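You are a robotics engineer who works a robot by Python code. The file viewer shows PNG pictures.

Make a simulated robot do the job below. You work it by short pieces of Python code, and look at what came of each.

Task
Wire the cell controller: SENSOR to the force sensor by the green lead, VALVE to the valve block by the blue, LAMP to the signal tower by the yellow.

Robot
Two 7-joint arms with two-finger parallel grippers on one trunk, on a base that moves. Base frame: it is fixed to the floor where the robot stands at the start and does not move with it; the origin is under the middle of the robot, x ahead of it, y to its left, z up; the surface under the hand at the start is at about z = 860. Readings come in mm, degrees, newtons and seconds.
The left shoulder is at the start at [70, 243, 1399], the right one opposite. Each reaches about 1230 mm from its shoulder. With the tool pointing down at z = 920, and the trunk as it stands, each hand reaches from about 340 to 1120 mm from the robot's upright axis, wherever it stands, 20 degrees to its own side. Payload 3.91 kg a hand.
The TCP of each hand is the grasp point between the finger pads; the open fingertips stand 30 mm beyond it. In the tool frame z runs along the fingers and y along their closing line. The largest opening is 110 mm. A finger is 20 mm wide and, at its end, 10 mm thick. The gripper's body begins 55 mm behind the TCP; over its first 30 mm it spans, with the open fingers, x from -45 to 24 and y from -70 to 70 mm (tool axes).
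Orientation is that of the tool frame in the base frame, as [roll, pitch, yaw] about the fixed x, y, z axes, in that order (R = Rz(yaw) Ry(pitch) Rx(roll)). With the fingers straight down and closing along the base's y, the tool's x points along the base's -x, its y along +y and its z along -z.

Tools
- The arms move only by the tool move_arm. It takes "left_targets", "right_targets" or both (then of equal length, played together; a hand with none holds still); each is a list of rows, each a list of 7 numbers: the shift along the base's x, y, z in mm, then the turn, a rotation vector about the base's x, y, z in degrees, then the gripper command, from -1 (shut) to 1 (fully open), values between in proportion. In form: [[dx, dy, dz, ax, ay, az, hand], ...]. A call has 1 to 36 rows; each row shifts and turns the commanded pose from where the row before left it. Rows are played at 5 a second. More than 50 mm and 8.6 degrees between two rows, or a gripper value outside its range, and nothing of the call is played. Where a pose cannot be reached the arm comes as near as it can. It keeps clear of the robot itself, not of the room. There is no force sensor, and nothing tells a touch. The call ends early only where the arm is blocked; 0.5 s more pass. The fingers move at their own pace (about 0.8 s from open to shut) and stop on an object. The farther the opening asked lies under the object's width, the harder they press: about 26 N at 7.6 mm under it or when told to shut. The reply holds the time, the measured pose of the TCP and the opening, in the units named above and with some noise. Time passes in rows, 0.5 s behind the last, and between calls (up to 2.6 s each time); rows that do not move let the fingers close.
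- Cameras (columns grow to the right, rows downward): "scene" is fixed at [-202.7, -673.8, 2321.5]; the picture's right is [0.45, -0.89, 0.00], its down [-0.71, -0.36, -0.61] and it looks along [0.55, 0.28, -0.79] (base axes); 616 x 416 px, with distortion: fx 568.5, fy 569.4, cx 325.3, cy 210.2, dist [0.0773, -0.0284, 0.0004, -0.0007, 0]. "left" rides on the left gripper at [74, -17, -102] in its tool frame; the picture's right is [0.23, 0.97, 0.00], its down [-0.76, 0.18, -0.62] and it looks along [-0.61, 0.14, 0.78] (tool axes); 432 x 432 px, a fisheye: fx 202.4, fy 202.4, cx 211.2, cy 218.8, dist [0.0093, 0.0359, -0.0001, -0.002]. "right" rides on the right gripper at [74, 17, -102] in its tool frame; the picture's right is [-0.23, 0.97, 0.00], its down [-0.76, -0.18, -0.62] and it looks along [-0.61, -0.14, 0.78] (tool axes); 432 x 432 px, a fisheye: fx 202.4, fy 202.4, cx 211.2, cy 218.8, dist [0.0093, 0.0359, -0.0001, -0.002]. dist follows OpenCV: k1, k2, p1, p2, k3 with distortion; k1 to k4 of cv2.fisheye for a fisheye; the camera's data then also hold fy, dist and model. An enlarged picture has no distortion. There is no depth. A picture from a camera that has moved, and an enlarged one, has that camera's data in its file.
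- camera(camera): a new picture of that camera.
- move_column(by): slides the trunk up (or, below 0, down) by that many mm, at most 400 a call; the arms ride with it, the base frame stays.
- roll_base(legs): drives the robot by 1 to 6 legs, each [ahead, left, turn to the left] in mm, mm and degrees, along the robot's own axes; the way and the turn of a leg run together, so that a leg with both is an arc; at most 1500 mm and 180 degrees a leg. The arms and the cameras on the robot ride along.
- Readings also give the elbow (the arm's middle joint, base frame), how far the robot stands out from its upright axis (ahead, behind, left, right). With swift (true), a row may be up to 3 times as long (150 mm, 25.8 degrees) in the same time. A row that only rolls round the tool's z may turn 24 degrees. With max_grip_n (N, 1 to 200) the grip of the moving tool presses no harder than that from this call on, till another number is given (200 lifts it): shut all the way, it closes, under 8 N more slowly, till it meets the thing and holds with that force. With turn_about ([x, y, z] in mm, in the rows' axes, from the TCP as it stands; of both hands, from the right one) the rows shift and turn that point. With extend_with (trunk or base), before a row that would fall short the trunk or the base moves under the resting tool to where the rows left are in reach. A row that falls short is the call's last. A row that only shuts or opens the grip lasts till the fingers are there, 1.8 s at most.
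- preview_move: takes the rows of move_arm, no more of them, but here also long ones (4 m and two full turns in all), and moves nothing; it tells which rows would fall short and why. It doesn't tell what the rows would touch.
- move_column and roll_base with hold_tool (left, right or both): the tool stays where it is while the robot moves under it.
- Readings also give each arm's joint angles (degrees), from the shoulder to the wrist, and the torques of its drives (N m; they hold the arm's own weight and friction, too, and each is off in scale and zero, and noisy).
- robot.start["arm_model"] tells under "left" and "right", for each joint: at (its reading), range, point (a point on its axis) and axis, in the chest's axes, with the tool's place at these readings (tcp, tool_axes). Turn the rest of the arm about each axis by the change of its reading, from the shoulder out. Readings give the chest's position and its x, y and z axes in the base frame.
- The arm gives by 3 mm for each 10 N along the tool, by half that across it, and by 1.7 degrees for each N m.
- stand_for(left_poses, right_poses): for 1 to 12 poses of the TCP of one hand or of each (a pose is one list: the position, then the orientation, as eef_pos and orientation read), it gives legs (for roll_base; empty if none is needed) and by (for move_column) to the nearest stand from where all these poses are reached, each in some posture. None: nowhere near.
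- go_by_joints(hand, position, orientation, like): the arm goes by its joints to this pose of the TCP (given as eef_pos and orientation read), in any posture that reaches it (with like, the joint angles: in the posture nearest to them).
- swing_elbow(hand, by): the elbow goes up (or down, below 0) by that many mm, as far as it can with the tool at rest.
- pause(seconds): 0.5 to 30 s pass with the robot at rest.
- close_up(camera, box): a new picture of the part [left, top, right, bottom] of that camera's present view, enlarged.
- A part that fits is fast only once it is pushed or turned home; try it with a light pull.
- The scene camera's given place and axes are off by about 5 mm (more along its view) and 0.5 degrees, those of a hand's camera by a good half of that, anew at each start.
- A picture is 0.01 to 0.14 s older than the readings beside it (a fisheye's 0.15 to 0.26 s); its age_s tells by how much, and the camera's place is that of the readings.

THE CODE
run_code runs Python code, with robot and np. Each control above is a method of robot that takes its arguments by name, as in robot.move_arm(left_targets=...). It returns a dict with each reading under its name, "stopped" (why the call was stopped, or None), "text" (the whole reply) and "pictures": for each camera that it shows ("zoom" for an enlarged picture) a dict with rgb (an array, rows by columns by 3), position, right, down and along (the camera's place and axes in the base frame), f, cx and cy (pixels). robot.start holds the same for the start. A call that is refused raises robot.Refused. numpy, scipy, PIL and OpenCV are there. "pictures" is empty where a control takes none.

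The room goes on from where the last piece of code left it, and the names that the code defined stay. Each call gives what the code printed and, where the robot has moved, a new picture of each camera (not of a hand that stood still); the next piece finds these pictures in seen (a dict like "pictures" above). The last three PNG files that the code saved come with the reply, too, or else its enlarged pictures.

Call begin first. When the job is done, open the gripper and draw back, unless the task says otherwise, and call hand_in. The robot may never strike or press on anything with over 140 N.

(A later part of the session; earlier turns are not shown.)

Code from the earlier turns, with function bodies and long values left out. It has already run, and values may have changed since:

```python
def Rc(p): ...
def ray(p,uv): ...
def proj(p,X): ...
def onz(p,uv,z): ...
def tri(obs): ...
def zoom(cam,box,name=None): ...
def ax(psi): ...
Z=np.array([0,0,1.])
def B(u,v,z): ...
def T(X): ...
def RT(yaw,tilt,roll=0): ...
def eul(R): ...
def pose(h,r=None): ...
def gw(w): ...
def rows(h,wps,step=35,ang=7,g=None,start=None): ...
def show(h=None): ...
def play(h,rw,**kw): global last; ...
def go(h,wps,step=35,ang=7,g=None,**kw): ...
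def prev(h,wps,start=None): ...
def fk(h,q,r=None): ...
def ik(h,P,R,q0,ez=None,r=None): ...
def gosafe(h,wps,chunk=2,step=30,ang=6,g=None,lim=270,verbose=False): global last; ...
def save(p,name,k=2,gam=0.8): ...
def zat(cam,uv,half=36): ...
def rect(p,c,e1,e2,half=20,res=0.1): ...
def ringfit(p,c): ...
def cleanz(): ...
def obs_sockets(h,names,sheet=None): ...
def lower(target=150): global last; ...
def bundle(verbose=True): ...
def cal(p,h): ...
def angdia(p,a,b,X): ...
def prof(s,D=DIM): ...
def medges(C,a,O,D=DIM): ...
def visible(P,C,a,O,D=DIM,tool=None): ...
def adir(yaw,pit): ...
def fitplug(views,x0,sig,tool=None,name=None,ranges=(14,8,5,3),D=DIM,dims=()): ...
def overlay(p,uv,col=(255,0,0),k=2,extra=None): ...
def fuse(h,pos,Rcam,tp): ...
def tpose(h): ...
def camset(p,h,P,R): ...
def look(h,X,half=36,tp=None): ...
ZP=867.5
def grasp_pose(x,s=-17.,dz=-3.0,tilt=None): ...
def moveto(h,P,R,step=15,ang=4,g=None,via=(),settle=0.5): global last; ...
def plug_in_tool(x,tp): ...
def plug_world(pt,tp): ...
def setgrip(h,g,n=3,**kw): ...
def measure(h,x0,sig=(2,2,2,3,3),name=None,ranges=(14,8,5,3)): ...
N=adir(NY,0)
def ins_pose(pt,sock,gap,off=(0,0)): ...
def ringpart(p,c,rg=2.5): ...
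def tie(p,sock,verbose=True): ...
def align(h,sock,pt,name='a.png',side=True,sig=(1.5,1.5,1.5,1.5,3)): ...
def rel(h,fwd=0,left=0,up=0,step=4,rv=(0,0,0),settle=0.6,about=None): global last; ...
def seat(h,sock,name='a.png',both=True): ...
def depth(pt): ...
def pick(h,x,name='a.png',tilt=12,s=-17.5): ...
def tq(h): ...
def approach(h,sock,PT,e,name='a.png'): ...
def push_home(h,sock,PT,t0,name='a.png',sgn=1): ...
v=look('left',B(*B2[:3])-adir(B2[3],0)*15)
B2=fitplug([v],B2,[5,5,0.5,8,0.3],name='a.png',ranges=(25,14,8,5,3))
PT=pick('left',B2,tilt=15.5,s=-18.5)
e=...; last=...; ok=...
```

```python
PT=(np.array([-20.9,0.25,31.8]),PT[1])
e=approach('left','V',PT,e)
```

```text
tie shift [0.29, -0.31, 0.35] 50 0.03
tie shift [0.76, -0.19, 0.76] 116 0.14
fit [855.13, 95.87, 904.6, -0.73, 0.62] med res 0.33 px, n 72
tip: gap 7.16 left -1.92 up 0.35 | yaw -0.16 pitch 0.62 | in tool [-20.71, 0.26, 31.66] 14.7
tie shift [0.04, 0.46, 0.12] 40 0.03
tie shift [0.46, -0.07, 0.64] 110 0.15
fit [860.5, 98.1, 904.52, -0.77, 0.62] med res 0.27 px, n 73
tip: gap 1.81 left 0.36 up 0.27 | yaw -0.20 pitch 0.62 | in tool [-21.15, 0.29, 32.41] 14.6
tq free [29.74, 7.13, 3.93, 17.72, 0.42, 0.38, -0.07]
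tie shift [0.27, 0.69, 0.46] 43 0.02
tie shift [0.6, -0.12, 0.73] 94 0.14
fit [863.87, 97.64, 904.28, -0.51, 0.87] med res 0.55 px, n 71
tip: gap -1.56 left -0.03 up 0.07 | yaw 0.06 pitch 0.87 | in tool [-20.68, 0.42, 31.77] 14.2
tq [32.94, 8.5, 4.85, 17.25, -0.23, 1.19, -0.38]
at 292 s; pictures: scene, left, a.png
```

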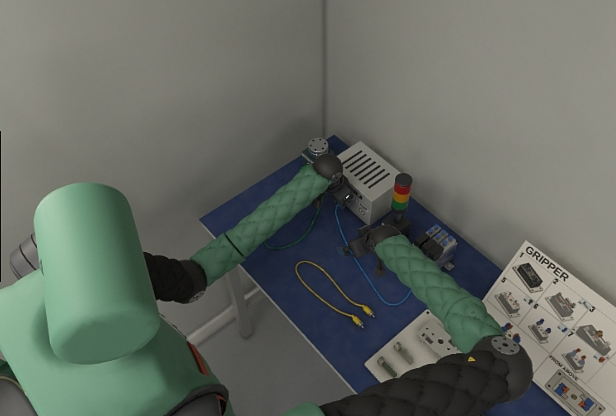

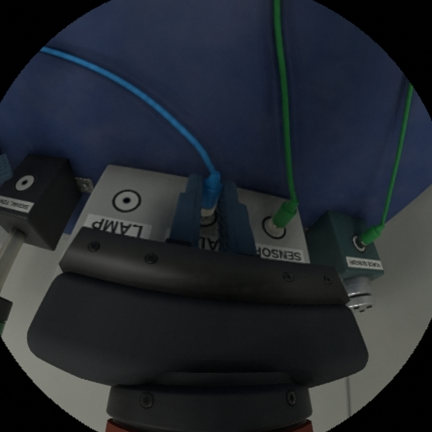

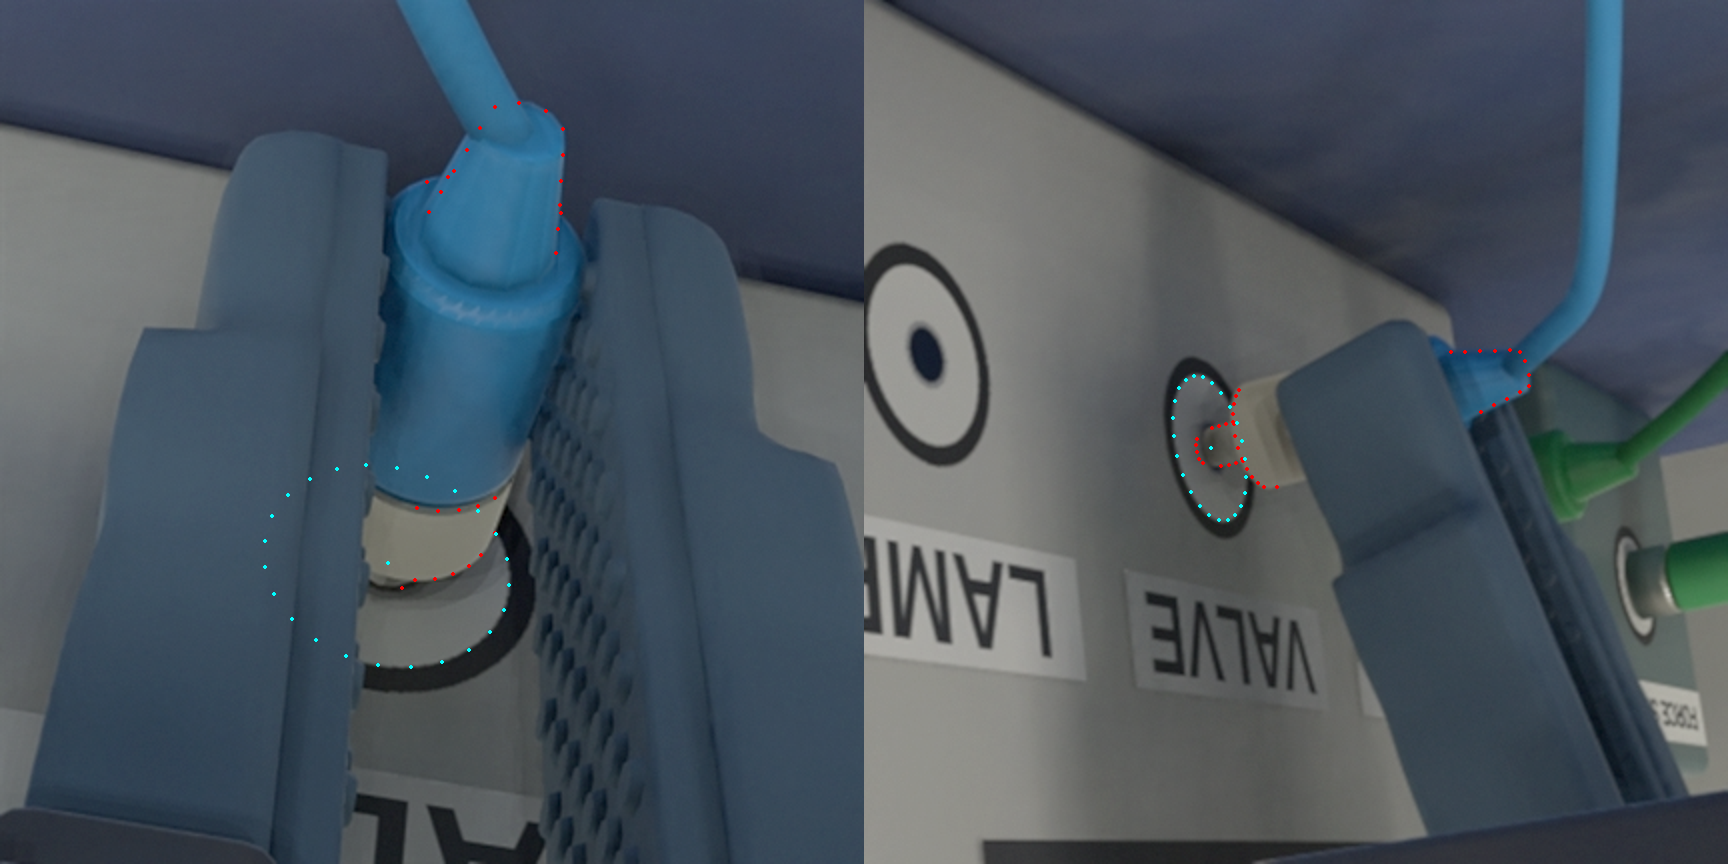

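```python
ok=push_home('left','V',PT,0.35); print(ok)
if ok:
    setgrip('left',gw(32),3); rel('left',-15,0,30,step=8); seat('left','V','b.png')
```

```text
tie shift [0.54, 0.51, 0.76] 44 0.02
tie shift [0.66, -0.15, 0.72] 90 0.14
fit [866.27, 97.47, 904.31, -0.9, 1.06] med res 0.47 px, n 71
tip: gap -3.96 left -0.24 up 0.13 | yaw -0.33 pitch 1.06 | in tool [-20.87, 0.26, 31.73] 13.8
   push 1.69 None
tie shift [0.01, 0.98, 0.17] 35 0.02
tie shift [0.75, -0.19, 0.73] 92 0.13
fit [869.74, 97.62, 904.35, -0.6, 0.77] med res 0.50 px, n 67
tip: gap -7.43 left -0.01 up 0.13 | yaw -0.03 pitch 0.77 | in tool [-20.29, 0.26, 31.14] 14.2
   push 1.67 None
tie shift [0.45, 0.14, 0.57] 35 0.03
tie shift [0.6, -0.06, 0.94] 92 0.15
fit [869.86, 97.35, 905.4, -0.31, 1.85] med res 0.52 px, n 63
tip: gap -7.55 left -0.23 up 1.34 | yaw 0.26 pitch 1.85 | in tool [-20.32, 0.29, 31.05] 12.8
   push 2.2 None
tie shift [0.47, 0.17, 0.59] 33 0.03
tie shift [0.64, -0.09, 0.89] 92 0.13
fit [870.43, 97.43, 904.8, -0.49, 0.92] med res 0.44 px, n 60
tip: gap -8.12 left -0.17 up 0.60 | yaw 0.08 pitch 0.92 | in tool [-20.69, 0.36, 31.76] 13.6
   push 3.12 None
tie shift [0.48, 0.46, 0.64] 33 0.03
tie shift [0.6, -0.48, -0.59] 92 0.14
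fit [870.42, 97.44, 904.89, -0.6, 0.61] med res 0.49 px, n 60
tip: gap -8.12 left -0.18 up 0.64 | yaw -0.03 pitch 0.61 | in tool [-20.69, 0.35, 31.72] 13.7
   push 5.52 None
tie shift [0.39, -0.4, 0.42] 35 0.02
tie shift [0.34, -0.3, -0.45] 92 0.13
fit [870.62, 97.51, 904.42, -0.63, 1.71] med res 0.36 px, n 60
tip: gap -8.31 left -0.11 up 0.35 | yaw -0.06 pitch 1.71 | in tool [-20.42, 0.3, 31.44] 14.1
   pull -1.59
tie shift [-0.25, 0.75, -0.18] 33 0.02
tie shift [-0.04, -0.05, -0.26] 93 0.12
fit [870.8, 97.59, 904.57, -0.59, 0.27] med res 0.55 px, n 62
tip: gap -8.50 left -0.03 up 0.27 | yaw -0.02 pitch 0.27 | in tool [-20.37, 0.24, 31.53] 14.1
   push 4.41
   rest 0.27
True
left width 31.7
tie shift [0.82, -0.77, 0.79] 80 0.08
tie shift [1.07, -0.84, -1.03] 78 0.08
fit [870.89, 97.35, 904.27, -1.08, 1.31] med res 0.58 px, n 170
collar gap 0.41
at 307 s; pictures: scene, left, a.png, b.png
```

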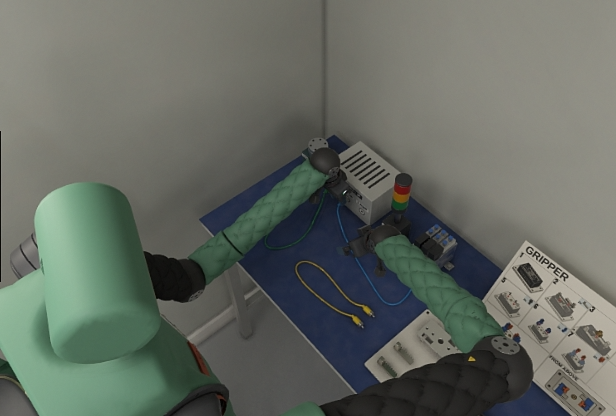

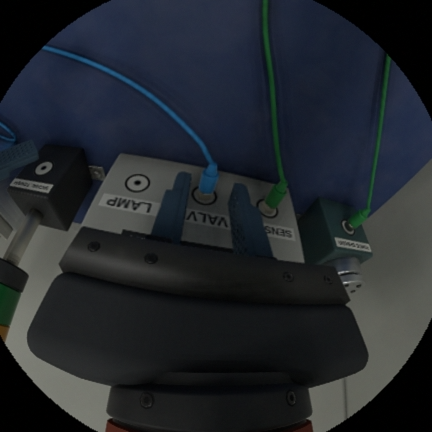

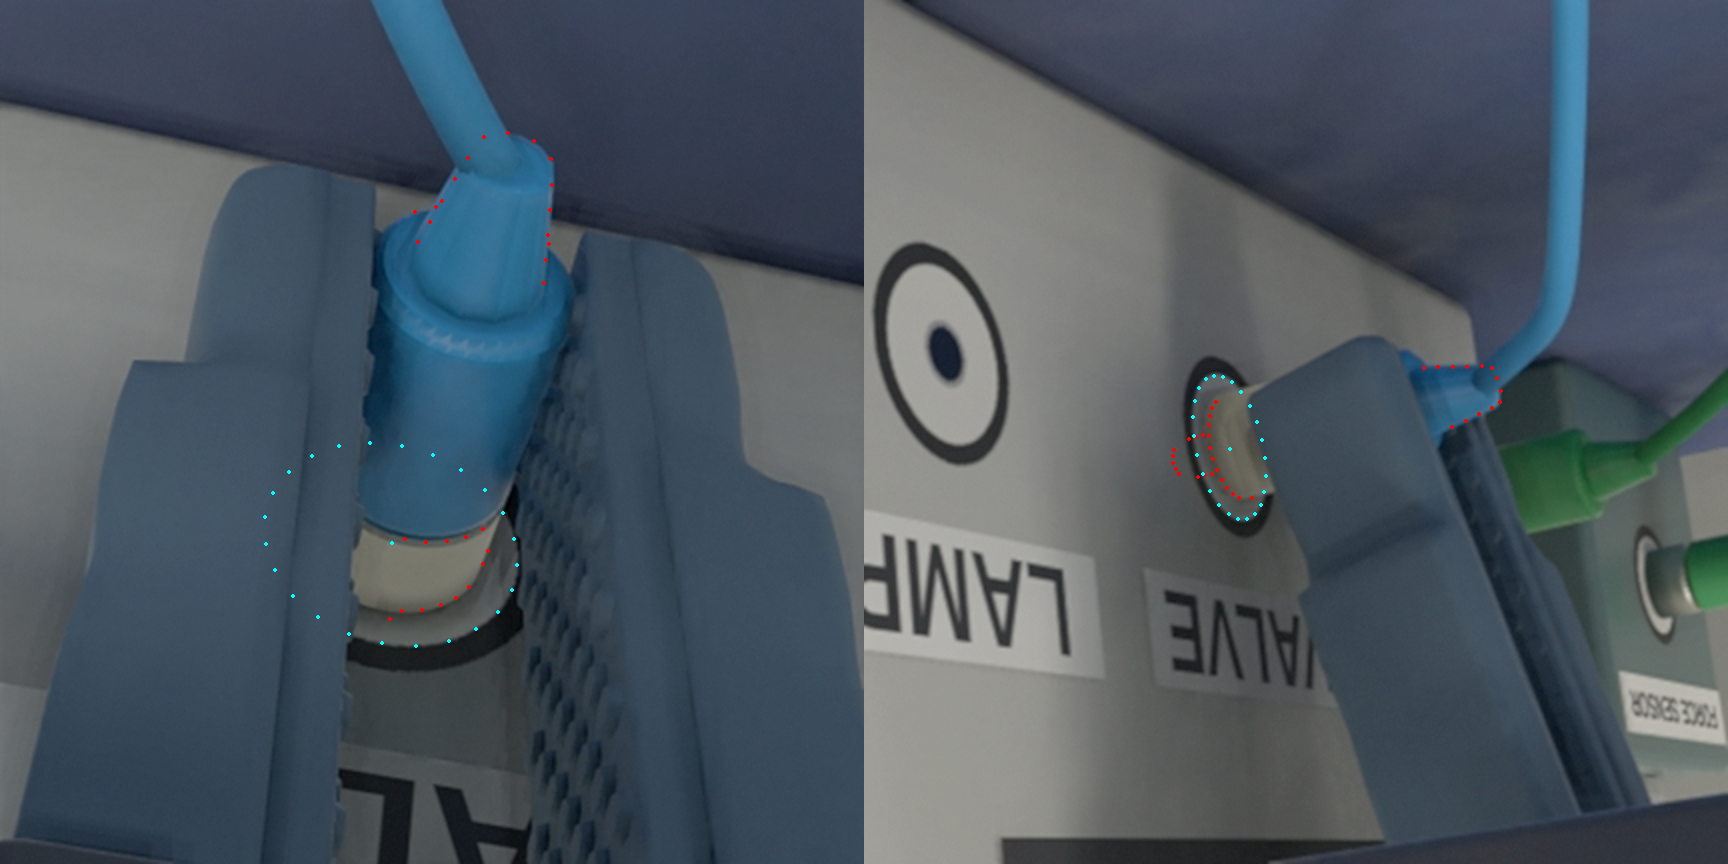

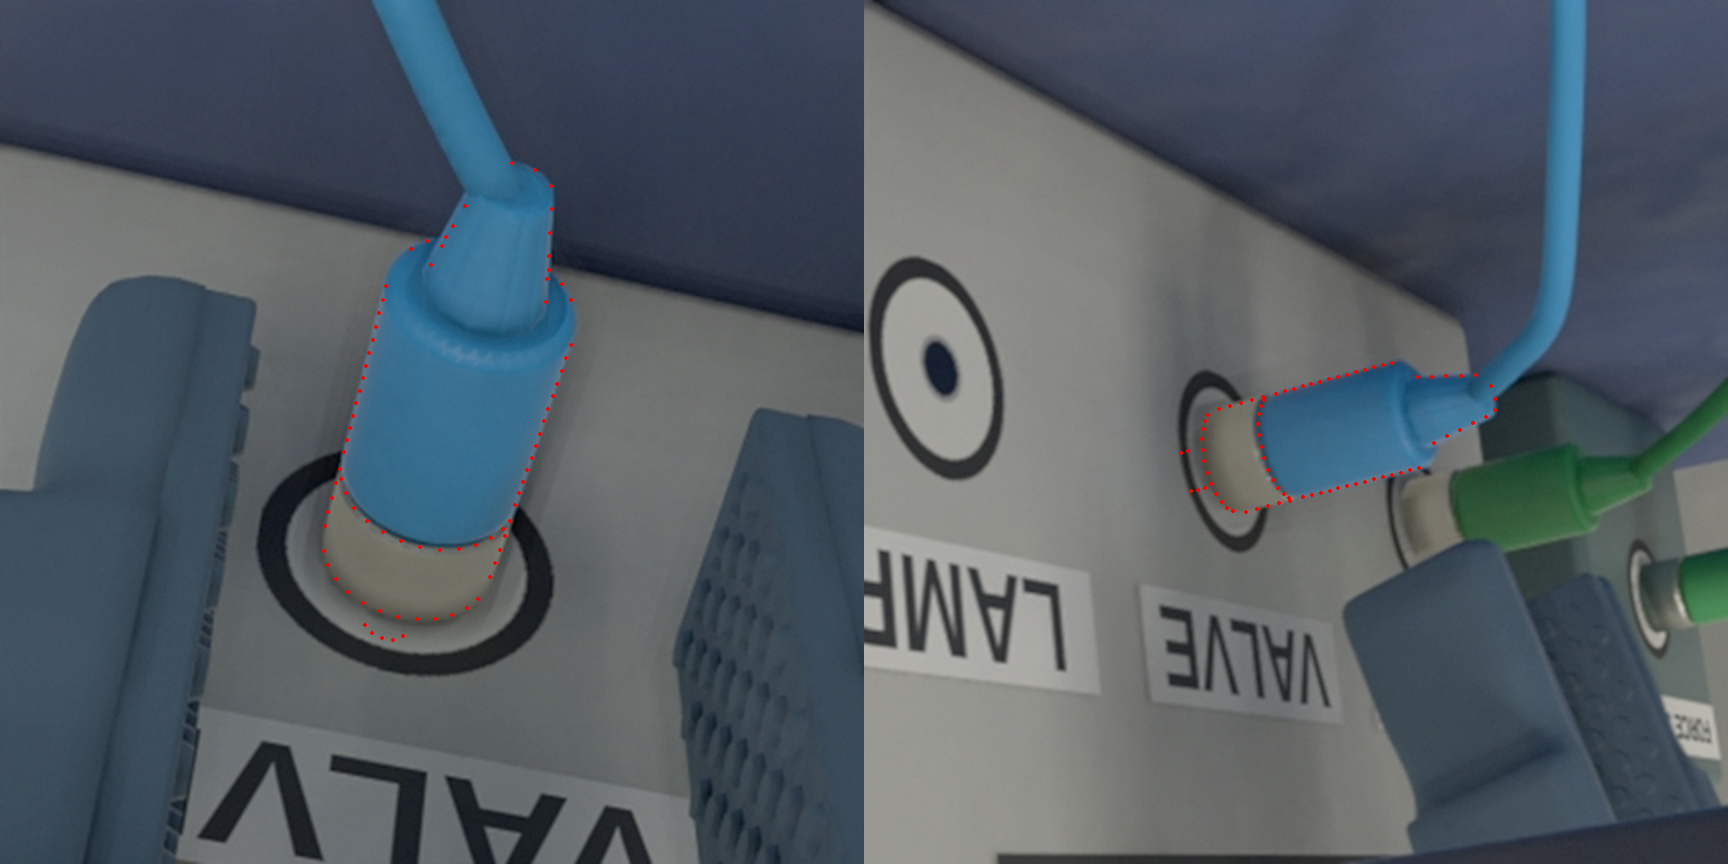

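```python
gosafe('right',[(B(750,-120,1000),RT(76,38)),(B(730,-400,1020),RT(74,38))],step=25)
gosafe('left',[(B(785,90,990),RT(0,15)),(B(720,-60,985),RT(-45,15)),(B(655,-185,950),RT(-90,15))],step=25,ang=7)
last=robot.pause(seconds=0.6)
v=look('left',B(642,-215,868),42); save(v,'a.png'); cleanz()
```

```text
right uvz [ 730.1 -401.8 1018.7] yaw 73.9 tilt 38.0 roll -0.1 w 109.7 q [  79.1   51.6 -108.9  105.9   93.6  -30.1  -29.2] elb [ 419.8 -877.1 1388.7]
left uvz [ 654.3 -180.7  949.6] yaw -89.9 tilt 14.9 roll 0.0 w 31.7 q [  18.3   17.9  -32.7  107.2   38.1 -101.4  -47.6] elb [264.1 154.3 988.8]
at 322 s; pictures: scene, right, left, a.png
```

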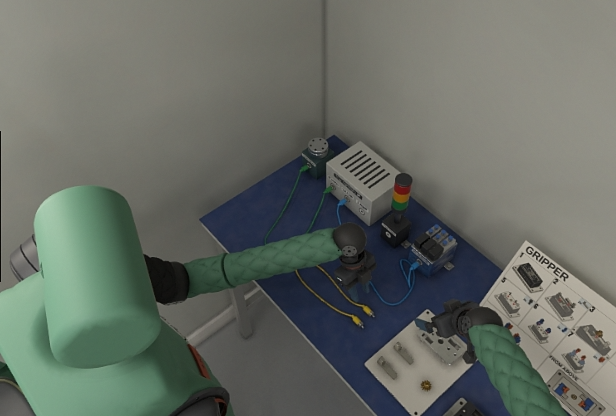

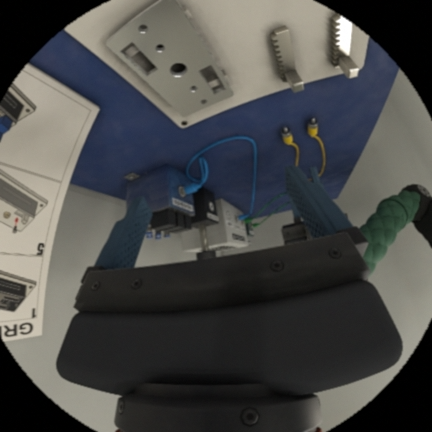

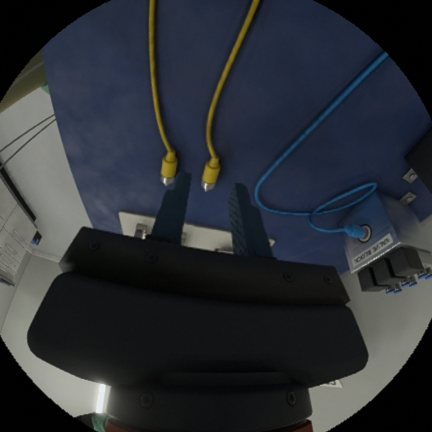

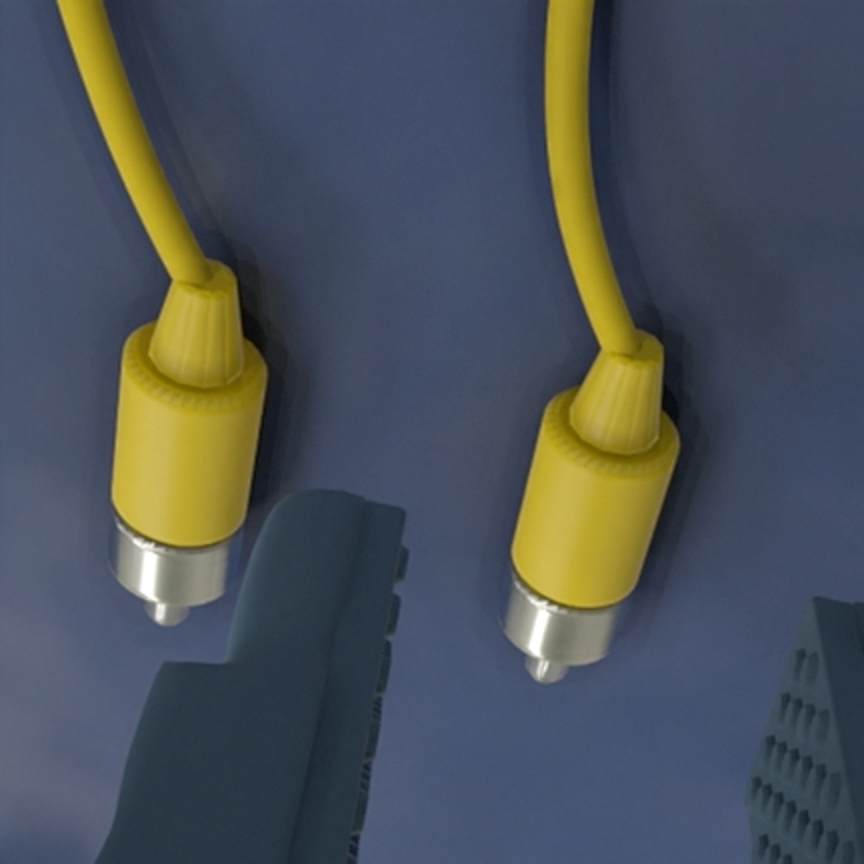

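```python
c1=T(onz(v,(279,314),ZP)); c2=T(onz(v,(85,285),ZP))
Y1=fitplug([v],[*c1,-90,0],[5,5,0.5,8,0.3],name='a.png',ranges=(20,14,8,5,3))
Y2=fitplug([v],[*c2,-90,0],[5,5,0.5,8,0.3],ranges=(20,14,8,5,3))
Y1[2]=ZP
PT=pick('left',Y1,name='b.png',tilt=15.5,s=-18.5); print(PT)
```

```text
fit [659.14, -234.43, 868.07, -89.15, 0.16] med res 0.52 px, n 93
fit [613.39, -237.73, 867.98, -91.97, 0.18] med res 0.52 px, n 91
left uvz [ 658.6 -208.   903.3] yaw -89.3 tilt 15.4 roll 0.4 w 31.7 q [ 17.7  16.1 -34.9 102.4  35.5 -96.2 -48.2] elb [261.  138.5 979.8]
fit [658.68, -233.98, 868.03, -89.6, 0.09] med res 0.55 px, n 87
in tool [-15.18, -1.17, 41.45] pitch in tool 15.36 side -0.24
left uvz [ 658.2 -208.5  892.5] yaw -89.4 tilt 15.7 roll -0.0 w 31.7 q [ 17.   15.7 -34.5 101.5  35.3 -95.4 -49.1] elb [258.1 138.2 974.2]
fit [658.82, -234.28, 868.26, -89.52, 0.03] med res 0.32 px, n 87
in tool [-18.36, -0.2, 30.9] pitch in tool 15.68 side -0.14
axis depth 25.75 want 25.09 [24.88, 1.56, 8.78, 15.98, 0.3, 0.41, -0.29]
fit [658.92, -234.17, 868.35, -89.46, 0.01] med res 0.35 px, n 88
in tool [-18.19, -0.39, 30.35] pitch in tool 15.70 side -0.07
axis depth 25.23 [24.38, 0.85, 6.33, 15.59, 0.31, 0.5, -0.43]
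left width 19.7
left width 13.8
left uvz [ 656.6 -208.2  932.2] yaw -89.4 tilt 15.6 roll -0.1 w 13.8 q [ 18.4  15.8 -34.1 104.7  36.5 -99.4 -47. ] elb [264.6 137.8 979.9]
fit [657.83, -236.78, 907.02, -89.71, 2.46] med res 0.68 px, n 33
in tool [-19.88, 0.41, 32.39] pitch in tool 13.17 side -0.30
(array([-18.8,   0.2,  30.3]), array([-1. ,  0. ,  0.3]))
at 330 s; pictures: scene, left, a.png, b.png
```

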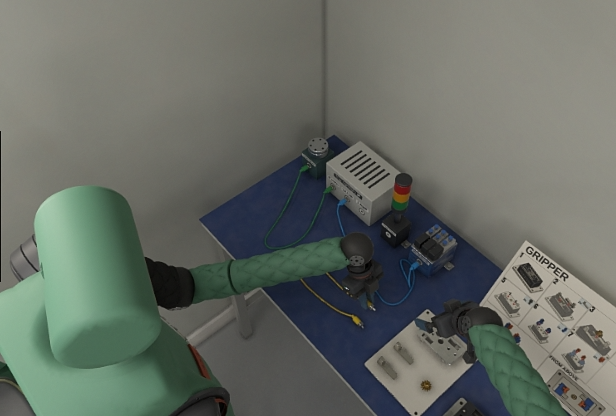

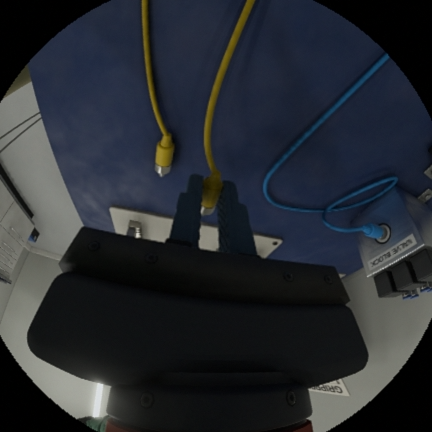

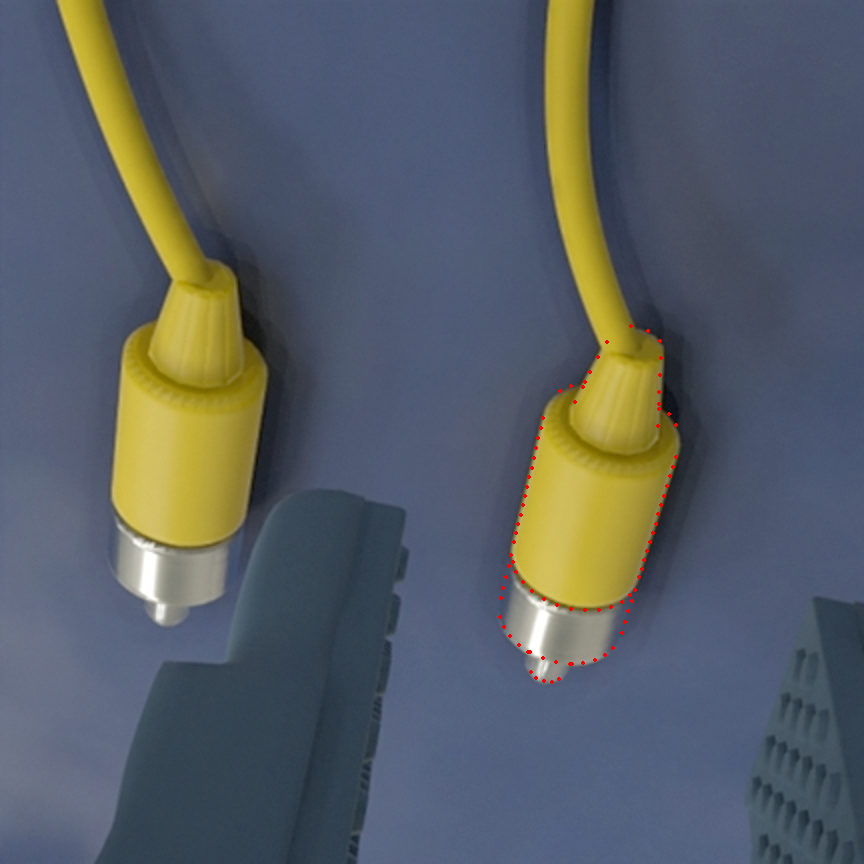

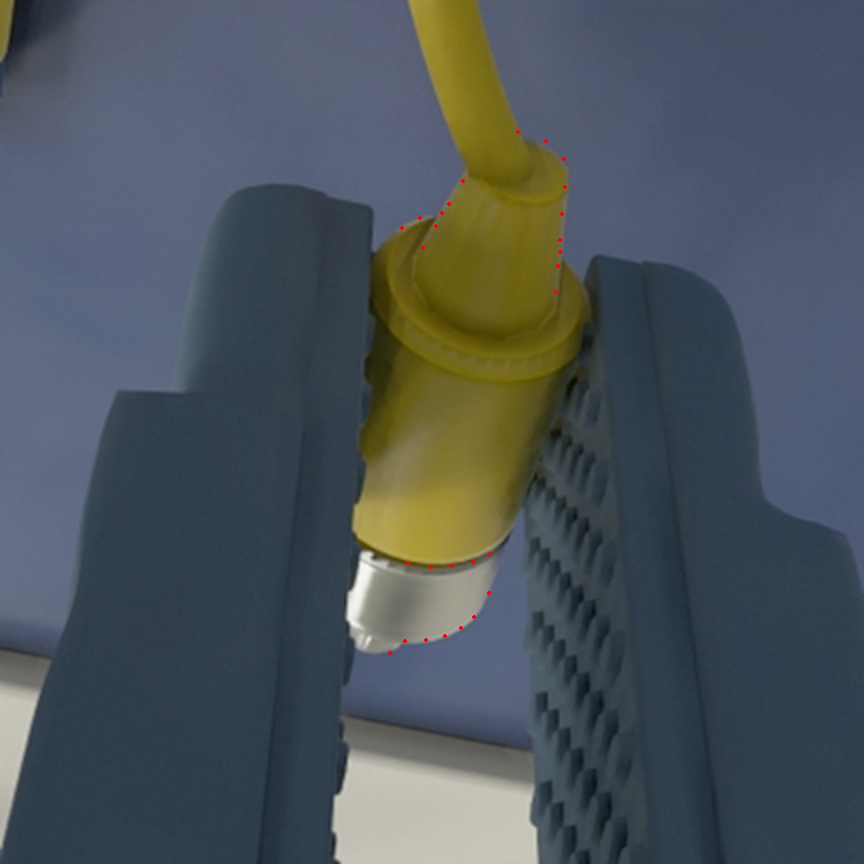

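```python
PT=(np.array([-19.3,0.25,31.2]),np.array([-np.cos(np.radians(15)),0,np.sin(np.radians(15))]))
P,R=ins_pose(PT,'L',32)
ok=gosafe('left',[(B(735,-150,950),RT(-55,15)),(B(778,-50,950),RT(-20,15)),(P-N*20+Z*10,R)],step=20,ang=6)
if ok:
    moveto('left',P,R,step=10)
    gosafe('right',[(B(745,-200,1000),RT(76,38)),(B(755,-135,955),RT(78,38))],step=25)
    last=robot.pause(seconds=0.6)
    x,ptn,e=align('left','L',PT,'b.png')
```

```text
left uvz [794.1  29.2 939.1] yaw -0.6 tilt 15.4 roll -0.4 w 13.8 q [ 17.2  10.7  -7.6  96.9  11.3 -96.7   8.8] elb [263.3 103.6 975. ]
left uvz [809.6  29.3 930. ] yaw -0.5 tilt 14.8 roll 0.2 w 13.8 q [ 18.7  10.5  -8.1  93.7  10.9 -95.5   8.5] elb [277.8 103.5 978.4]
right uvz [ 754.4 -134.   955.2] yaw 77.7 tilt 37.8 roll 0.2 w 109.7 q [  74.9   24.5 -109.    92.    80.1  -28.    -9.4] elb [ 550.5 -668.5 1324.7]
tie shift [0.13, -0.6, 0.11] 51 0.02
tie shift [0.12, -0.16, -0.31] 120 0.1
fit [836.45, 29.55, 903.93, -1.09, -0.39] med res 0.30 px, n 68
tip: gap 24.81 left 0.08 up -0.48 | yaw -0.52 pitch -0.39 | in tool [-18.77, 0.03, 30.82] 15.2
at 344 s; pictures: scene, right, left, b.png
```

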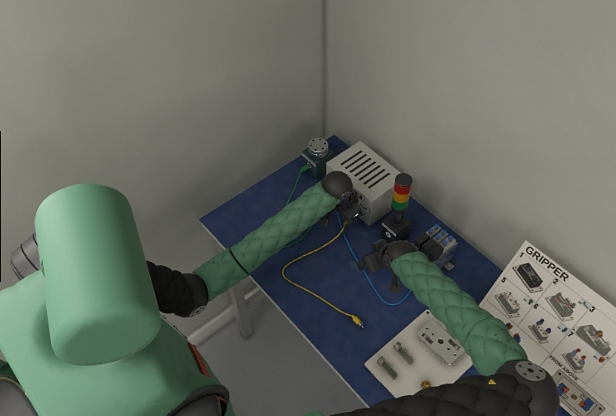

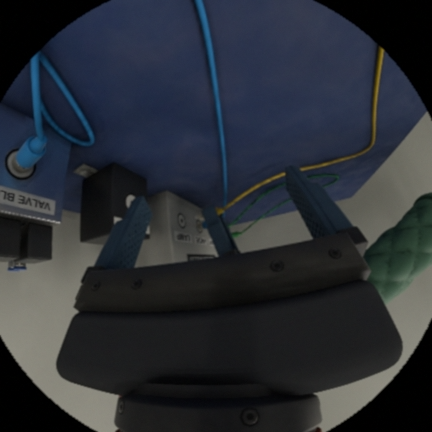

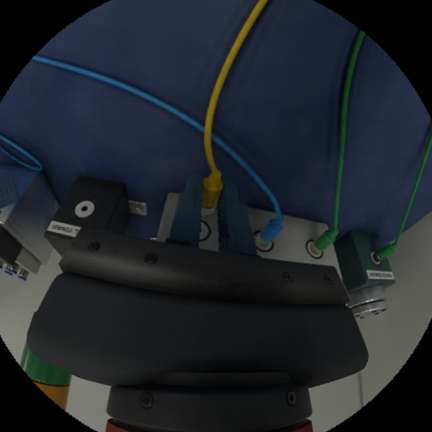

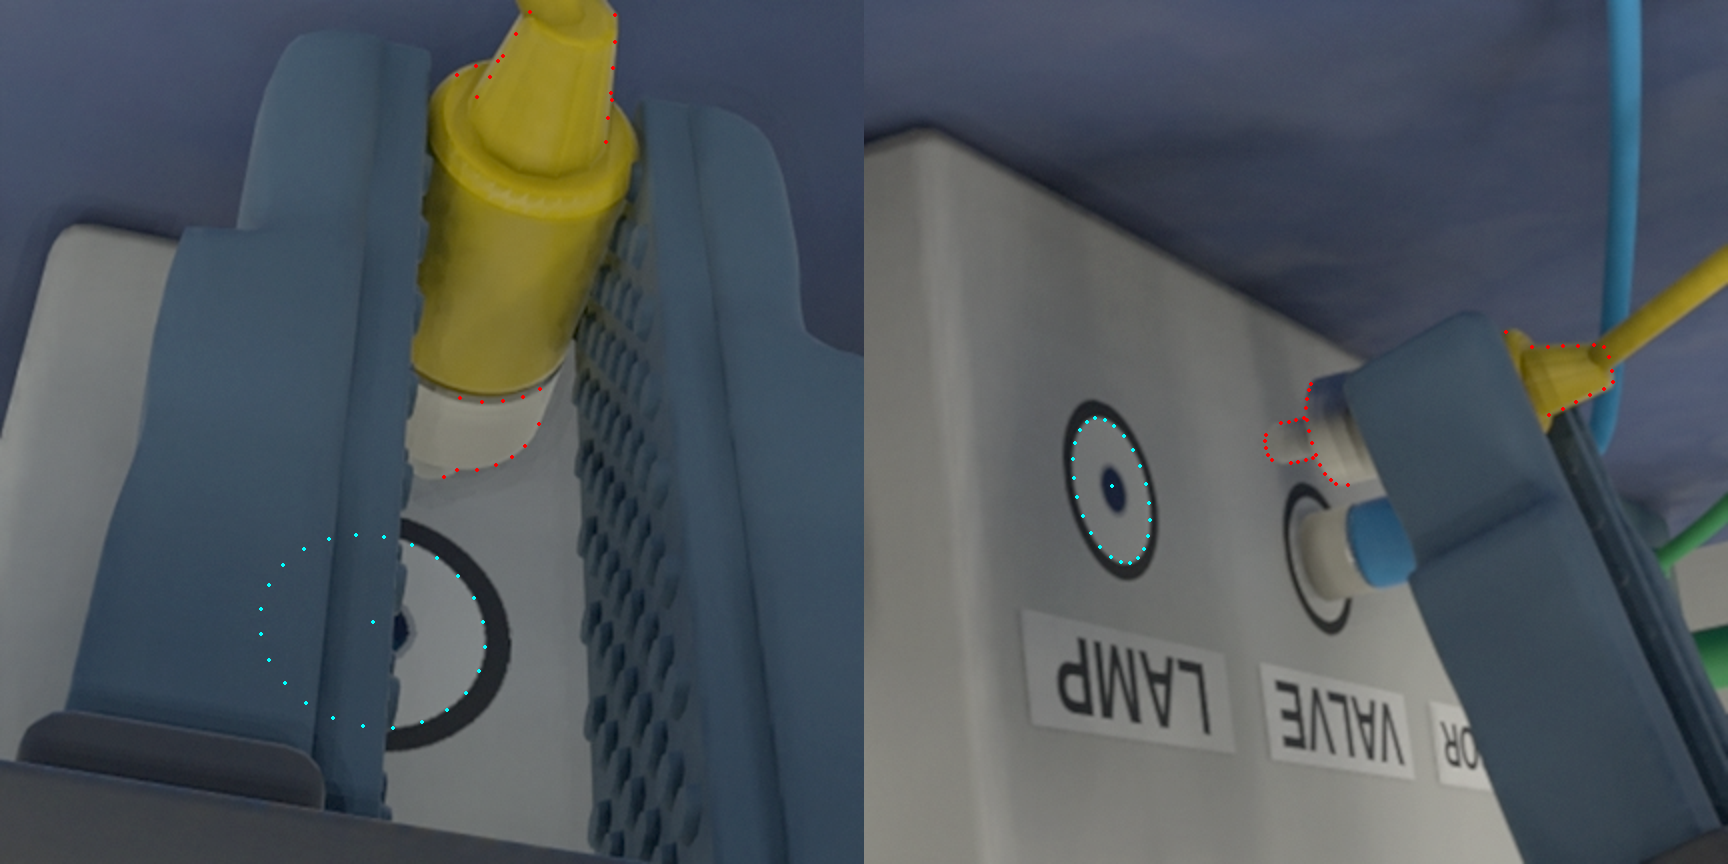

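```python
PT=(np.array([-19.0,0.2,31.0]),PT[1])
e=approach('left','L',PT,e)
```

```text
tie shift [-0.1, 0.4, -0.07] 49 0.02
tie shift [0.38, -0.35, -0.45] 120 0.12
fit [852.69, 28.35, 904.03, -1.29, -0.22] med res 0.38 px, n 71
tip: gap 8.56 left -0.99 up -0.36 | yaw -0.72 pitch -0.22 | in tool [-18.84, -0.03, 30.92] 15.0
tie shift [-0.16, -0.5, -0.27] 43 0.02
tie shift [0.11, -0.17, -0.37] 105 0.1
fit [859.97, 29.17, 905.49, -1.42, -0.17] med res 0.30 px, n 70
tip: gap 1.28 left -0.12 up 1.11 | yaw -0.85 pitch -0.17 | in tool [-18.98, -0.03, 30.98] 14.9
tie shift [-0.11, -0.47, -0.21] 43 0.03
tie shift [0.27, -0.26, -0.37] 110 0.12
fit [859.75, 29.39, 904.58, -1.37, -0.22] med res 0.45 px, n 69
tip: gap 1.51 left 0.10 up 0.19 | yaw -0.80 pitch -0.22 | in tool [-19.49, 0.13, 31.69] 15.0
tq free [32.88, 2.94, 2.31, 16.2, 0.12, 0.46, -0.17]
tie shift [0.02, -0.48, -0.05] 43 0.02
tie shift [0.61, -0.51, -0.56] 94 0.14
fit [864.49, 29.13, 904.5, -0.89, -0.44] med res 0.48 px, n 70
tip: gap -3.24 left -0.03 up 0.08 | yaw -0.32 pitch -0.44 | in tool [-18.88, 0.14, 31.2] 15.0
tq [34.07, 3.45, 4.78, 16.25, -0.21, 1.78, -0.29]
at 350 s; pictures: scene, left, a.png
```

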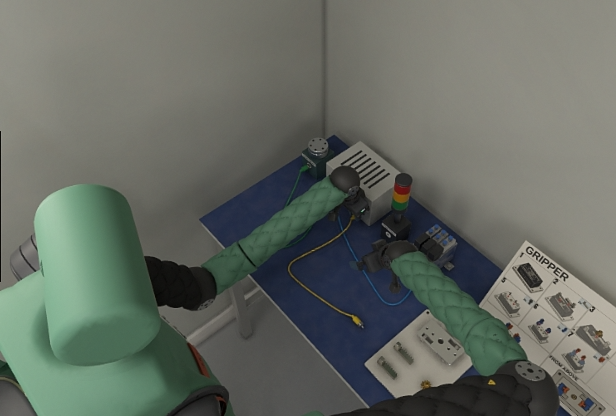

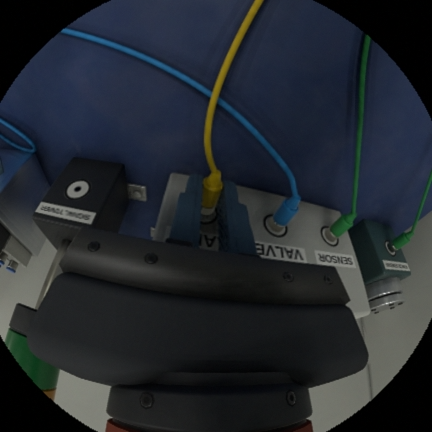

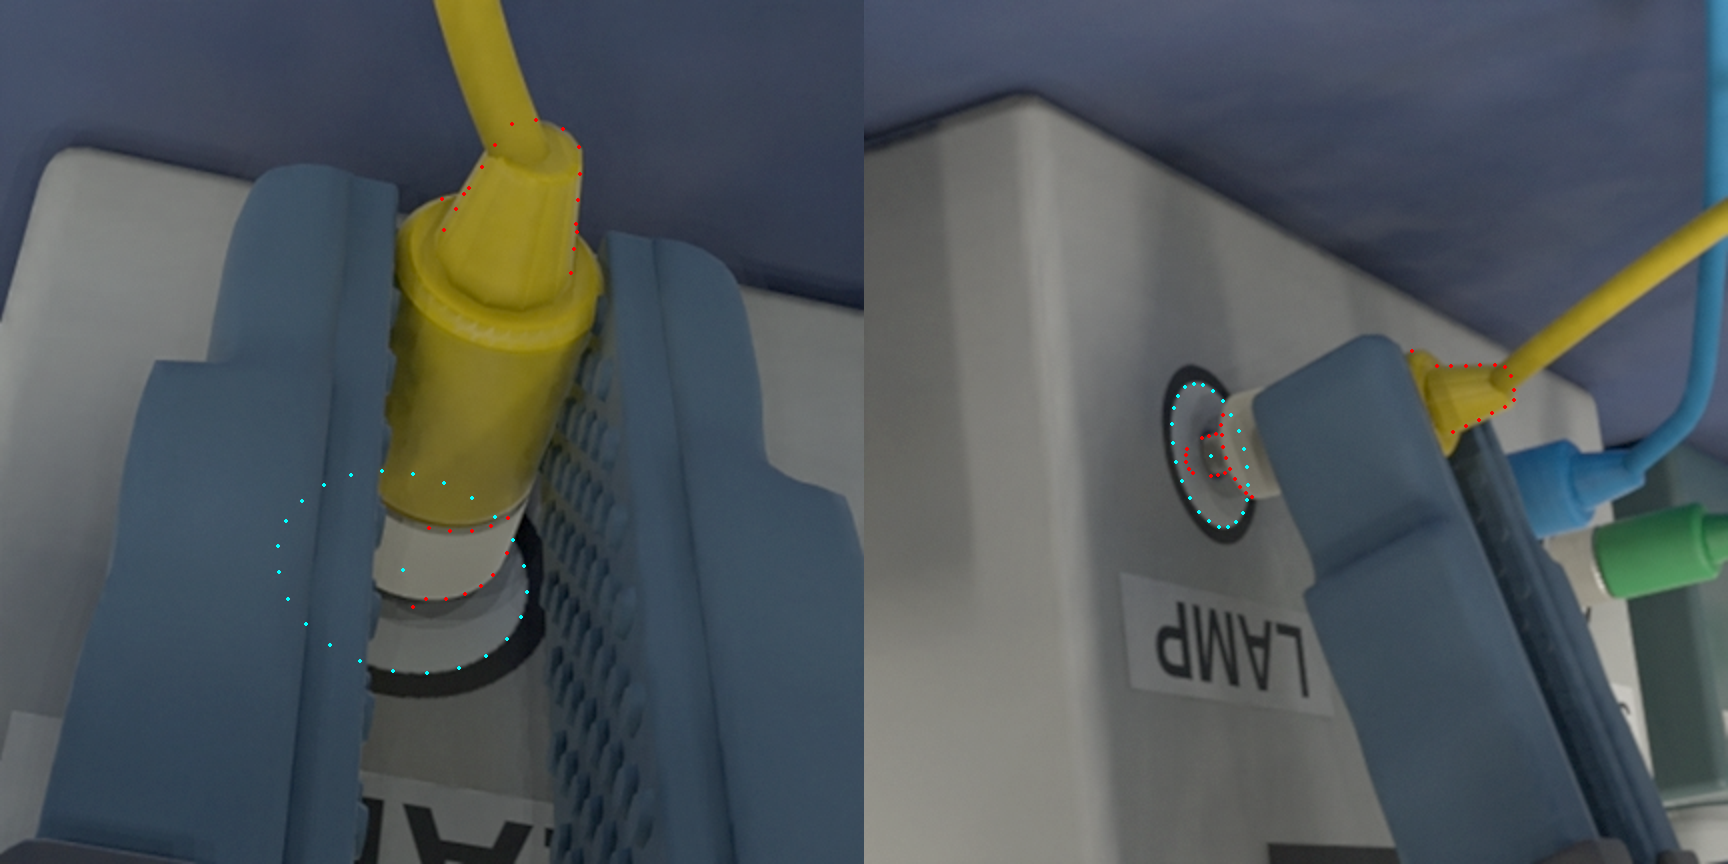

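```python
ok=push_home('left','L',PT,0.35); print(ok)
zs=zoom('scene',[320,160,430,250]); save(zs,'c.png',1)
if ok:
    setgrip('left',gw(32),3); rel('left',-15,0,30,step=8); seat('left','L','b.png')
```

```text
tie shift [0.68, -0.69, 0.72] 35 0.02
tie shift [0.92, -0.69, -0.59] 92 0.15
fit [866.12, 28.9, 904.74, -1.32, -0.25] med res 0.51 px, n 64
tip: gap -4.87 left -0.31 up 0.35 | yaw -0.75 pitch -0.25 | in tool [-19.58, 0.12, 31.82] 14.6
   push 2.47 None
tie shift [-0.04, -0.31, -0.09] 29 0.02
tie shift [0.69, -0.56, -0.58] 86 0.13
fit [868.84, 28.87, 905.59, -0.66, 0.97] med res 0.46 px, n 59
tip: gap -7.59 left -0.21 up 1.39 | yaw -0.09 pitch 0.97 | in tool [-18.43, 0.12, 30.29] 13.5
   push 2.04 None
tie shift [0.07, 0.65, 0.18] 29 0.02
tie shift [0.75, -0.58, -0.51] 86 0.14
fit [869.96, 28.91, 904.69, -1.01, -0.56] med res 0.46 px, n 59
tip: gap -8.71 left -0.21 up 0.25 | yaw -0.44 pitch -0.56 | in tool [-18.79, 0.05, 30.89] 14.9
   push 2.81 None
tie shift [-0.25, 0.14, -0.26] 29 0.02
tie shift [0.06, -0.32, -0.93] 86 0.1
fit [869.07, 28.8, 905.61, -0.82, 0.61] med res 0.52 px, n 59
tip: gap -7.82 left -0.30 up 1.35 | yaw -0.25 pitch 0.61 | in tool [-18.64, 0.04, 30.49] 13.5
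   push 4.32 None
tie shift [-0.24, 0.09, -0.28] 29 0.02
tie shift [0.52, -0.43, -0.48] 87 0.1
fit [870.06, 28.99, 904.56, -0.94, 0.15] med res 0.55 px, n 61
tip: gap -8.81 left -0.12 up 0.23 | yaw -0.37 pitch 0.15 | in tool [-18.63, 0.07, 30.71] 15.0
   pull -1.05
tie shift [0.29, 0.2, 0.37] 29 0.02
tie shift [-0.03, 0.09, 0.25] 86 0.1
fit [868.97, 28.85, 905.49, -0.73, 0.6] med res 0.48 px, n 59
tip: gap -7.71 left -0.24 up 1.24 | yaw -0.16 pitch 0.60 | in tool [-18.42, 0.11, 30.3] 13.6
   push 3.64
   rest 1.04
False
at 360 s; pictures: scene, left, a.png, c.png
```

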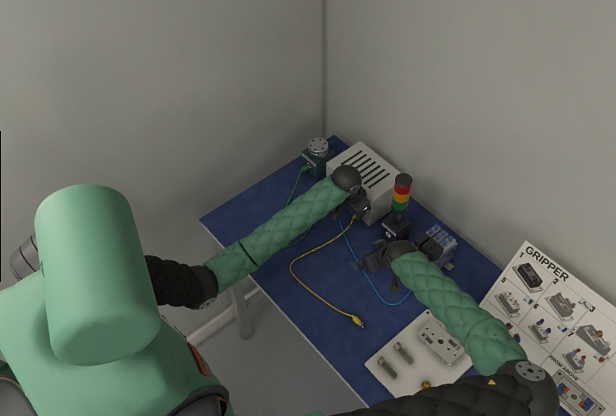

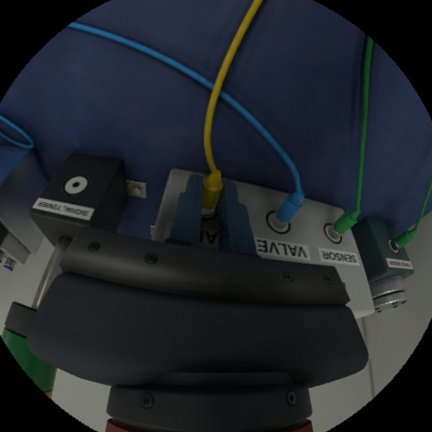

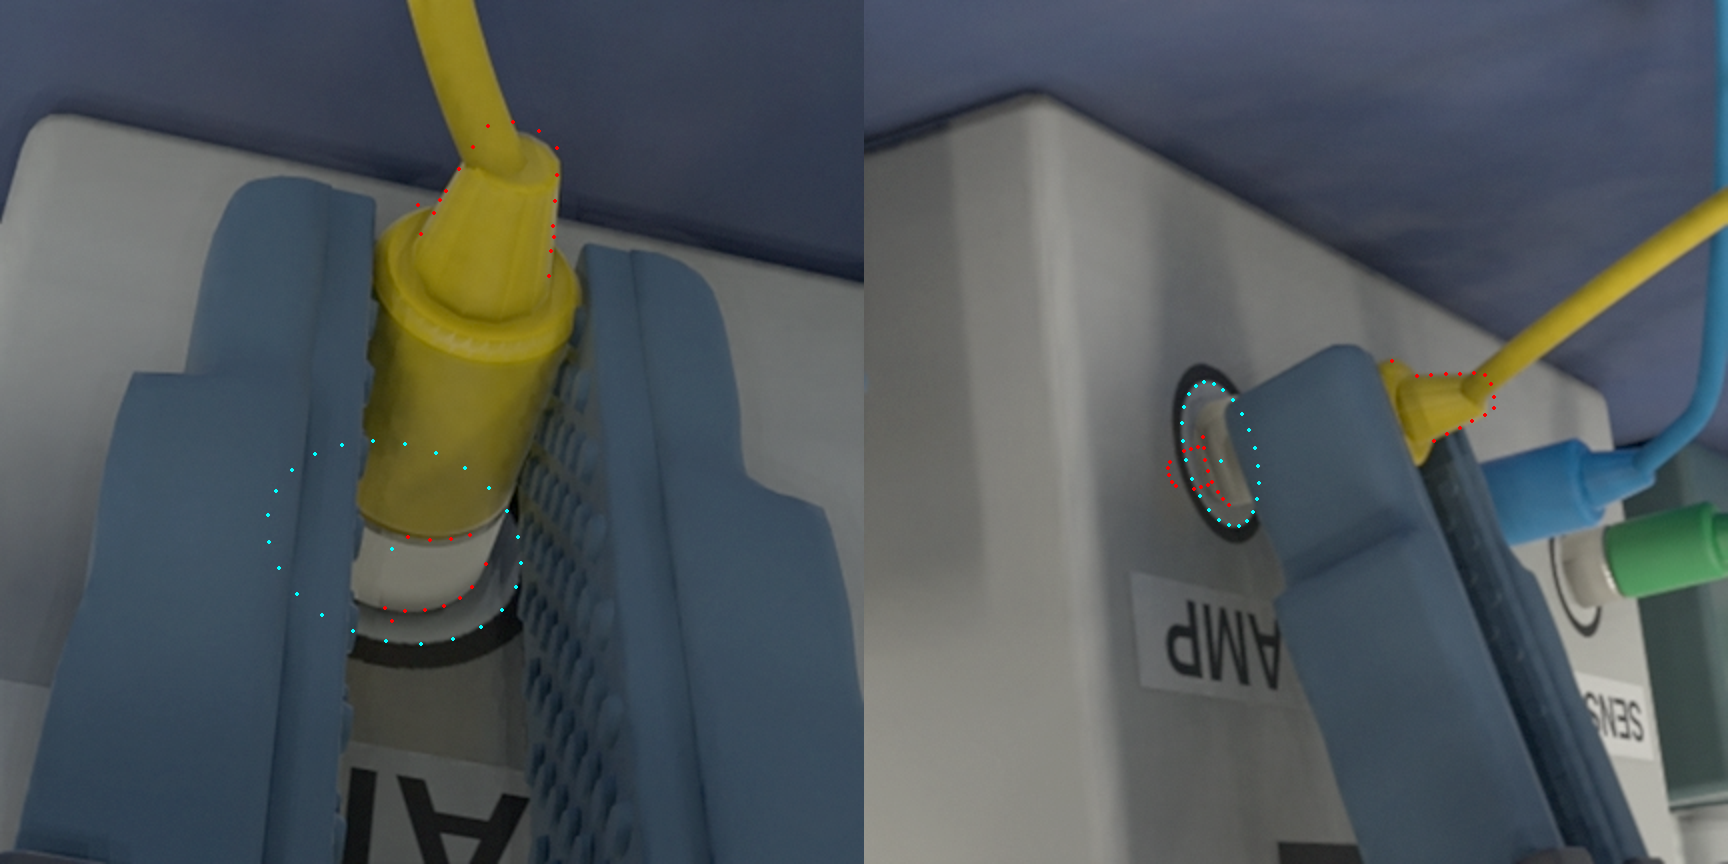

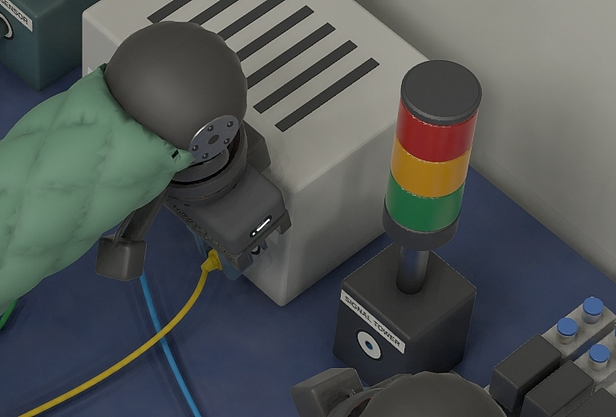

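```python
setgrip('left',gw(32),3); rel('left',-15,0,30,step=8); seat('left','L','b.png')
```

```text
left width 31.7
tie shift [-0.12, -0.72, -0.21] 82 0.05
tie shift [0.39, -0.12, 0.32] 98 0.11
fit [870.12, 28.88, 904.64, -1.0, 0.14] med res 0.52 px, n 169
collar gap 0.13
at 363 s; pictures: scene, left, b.png
```

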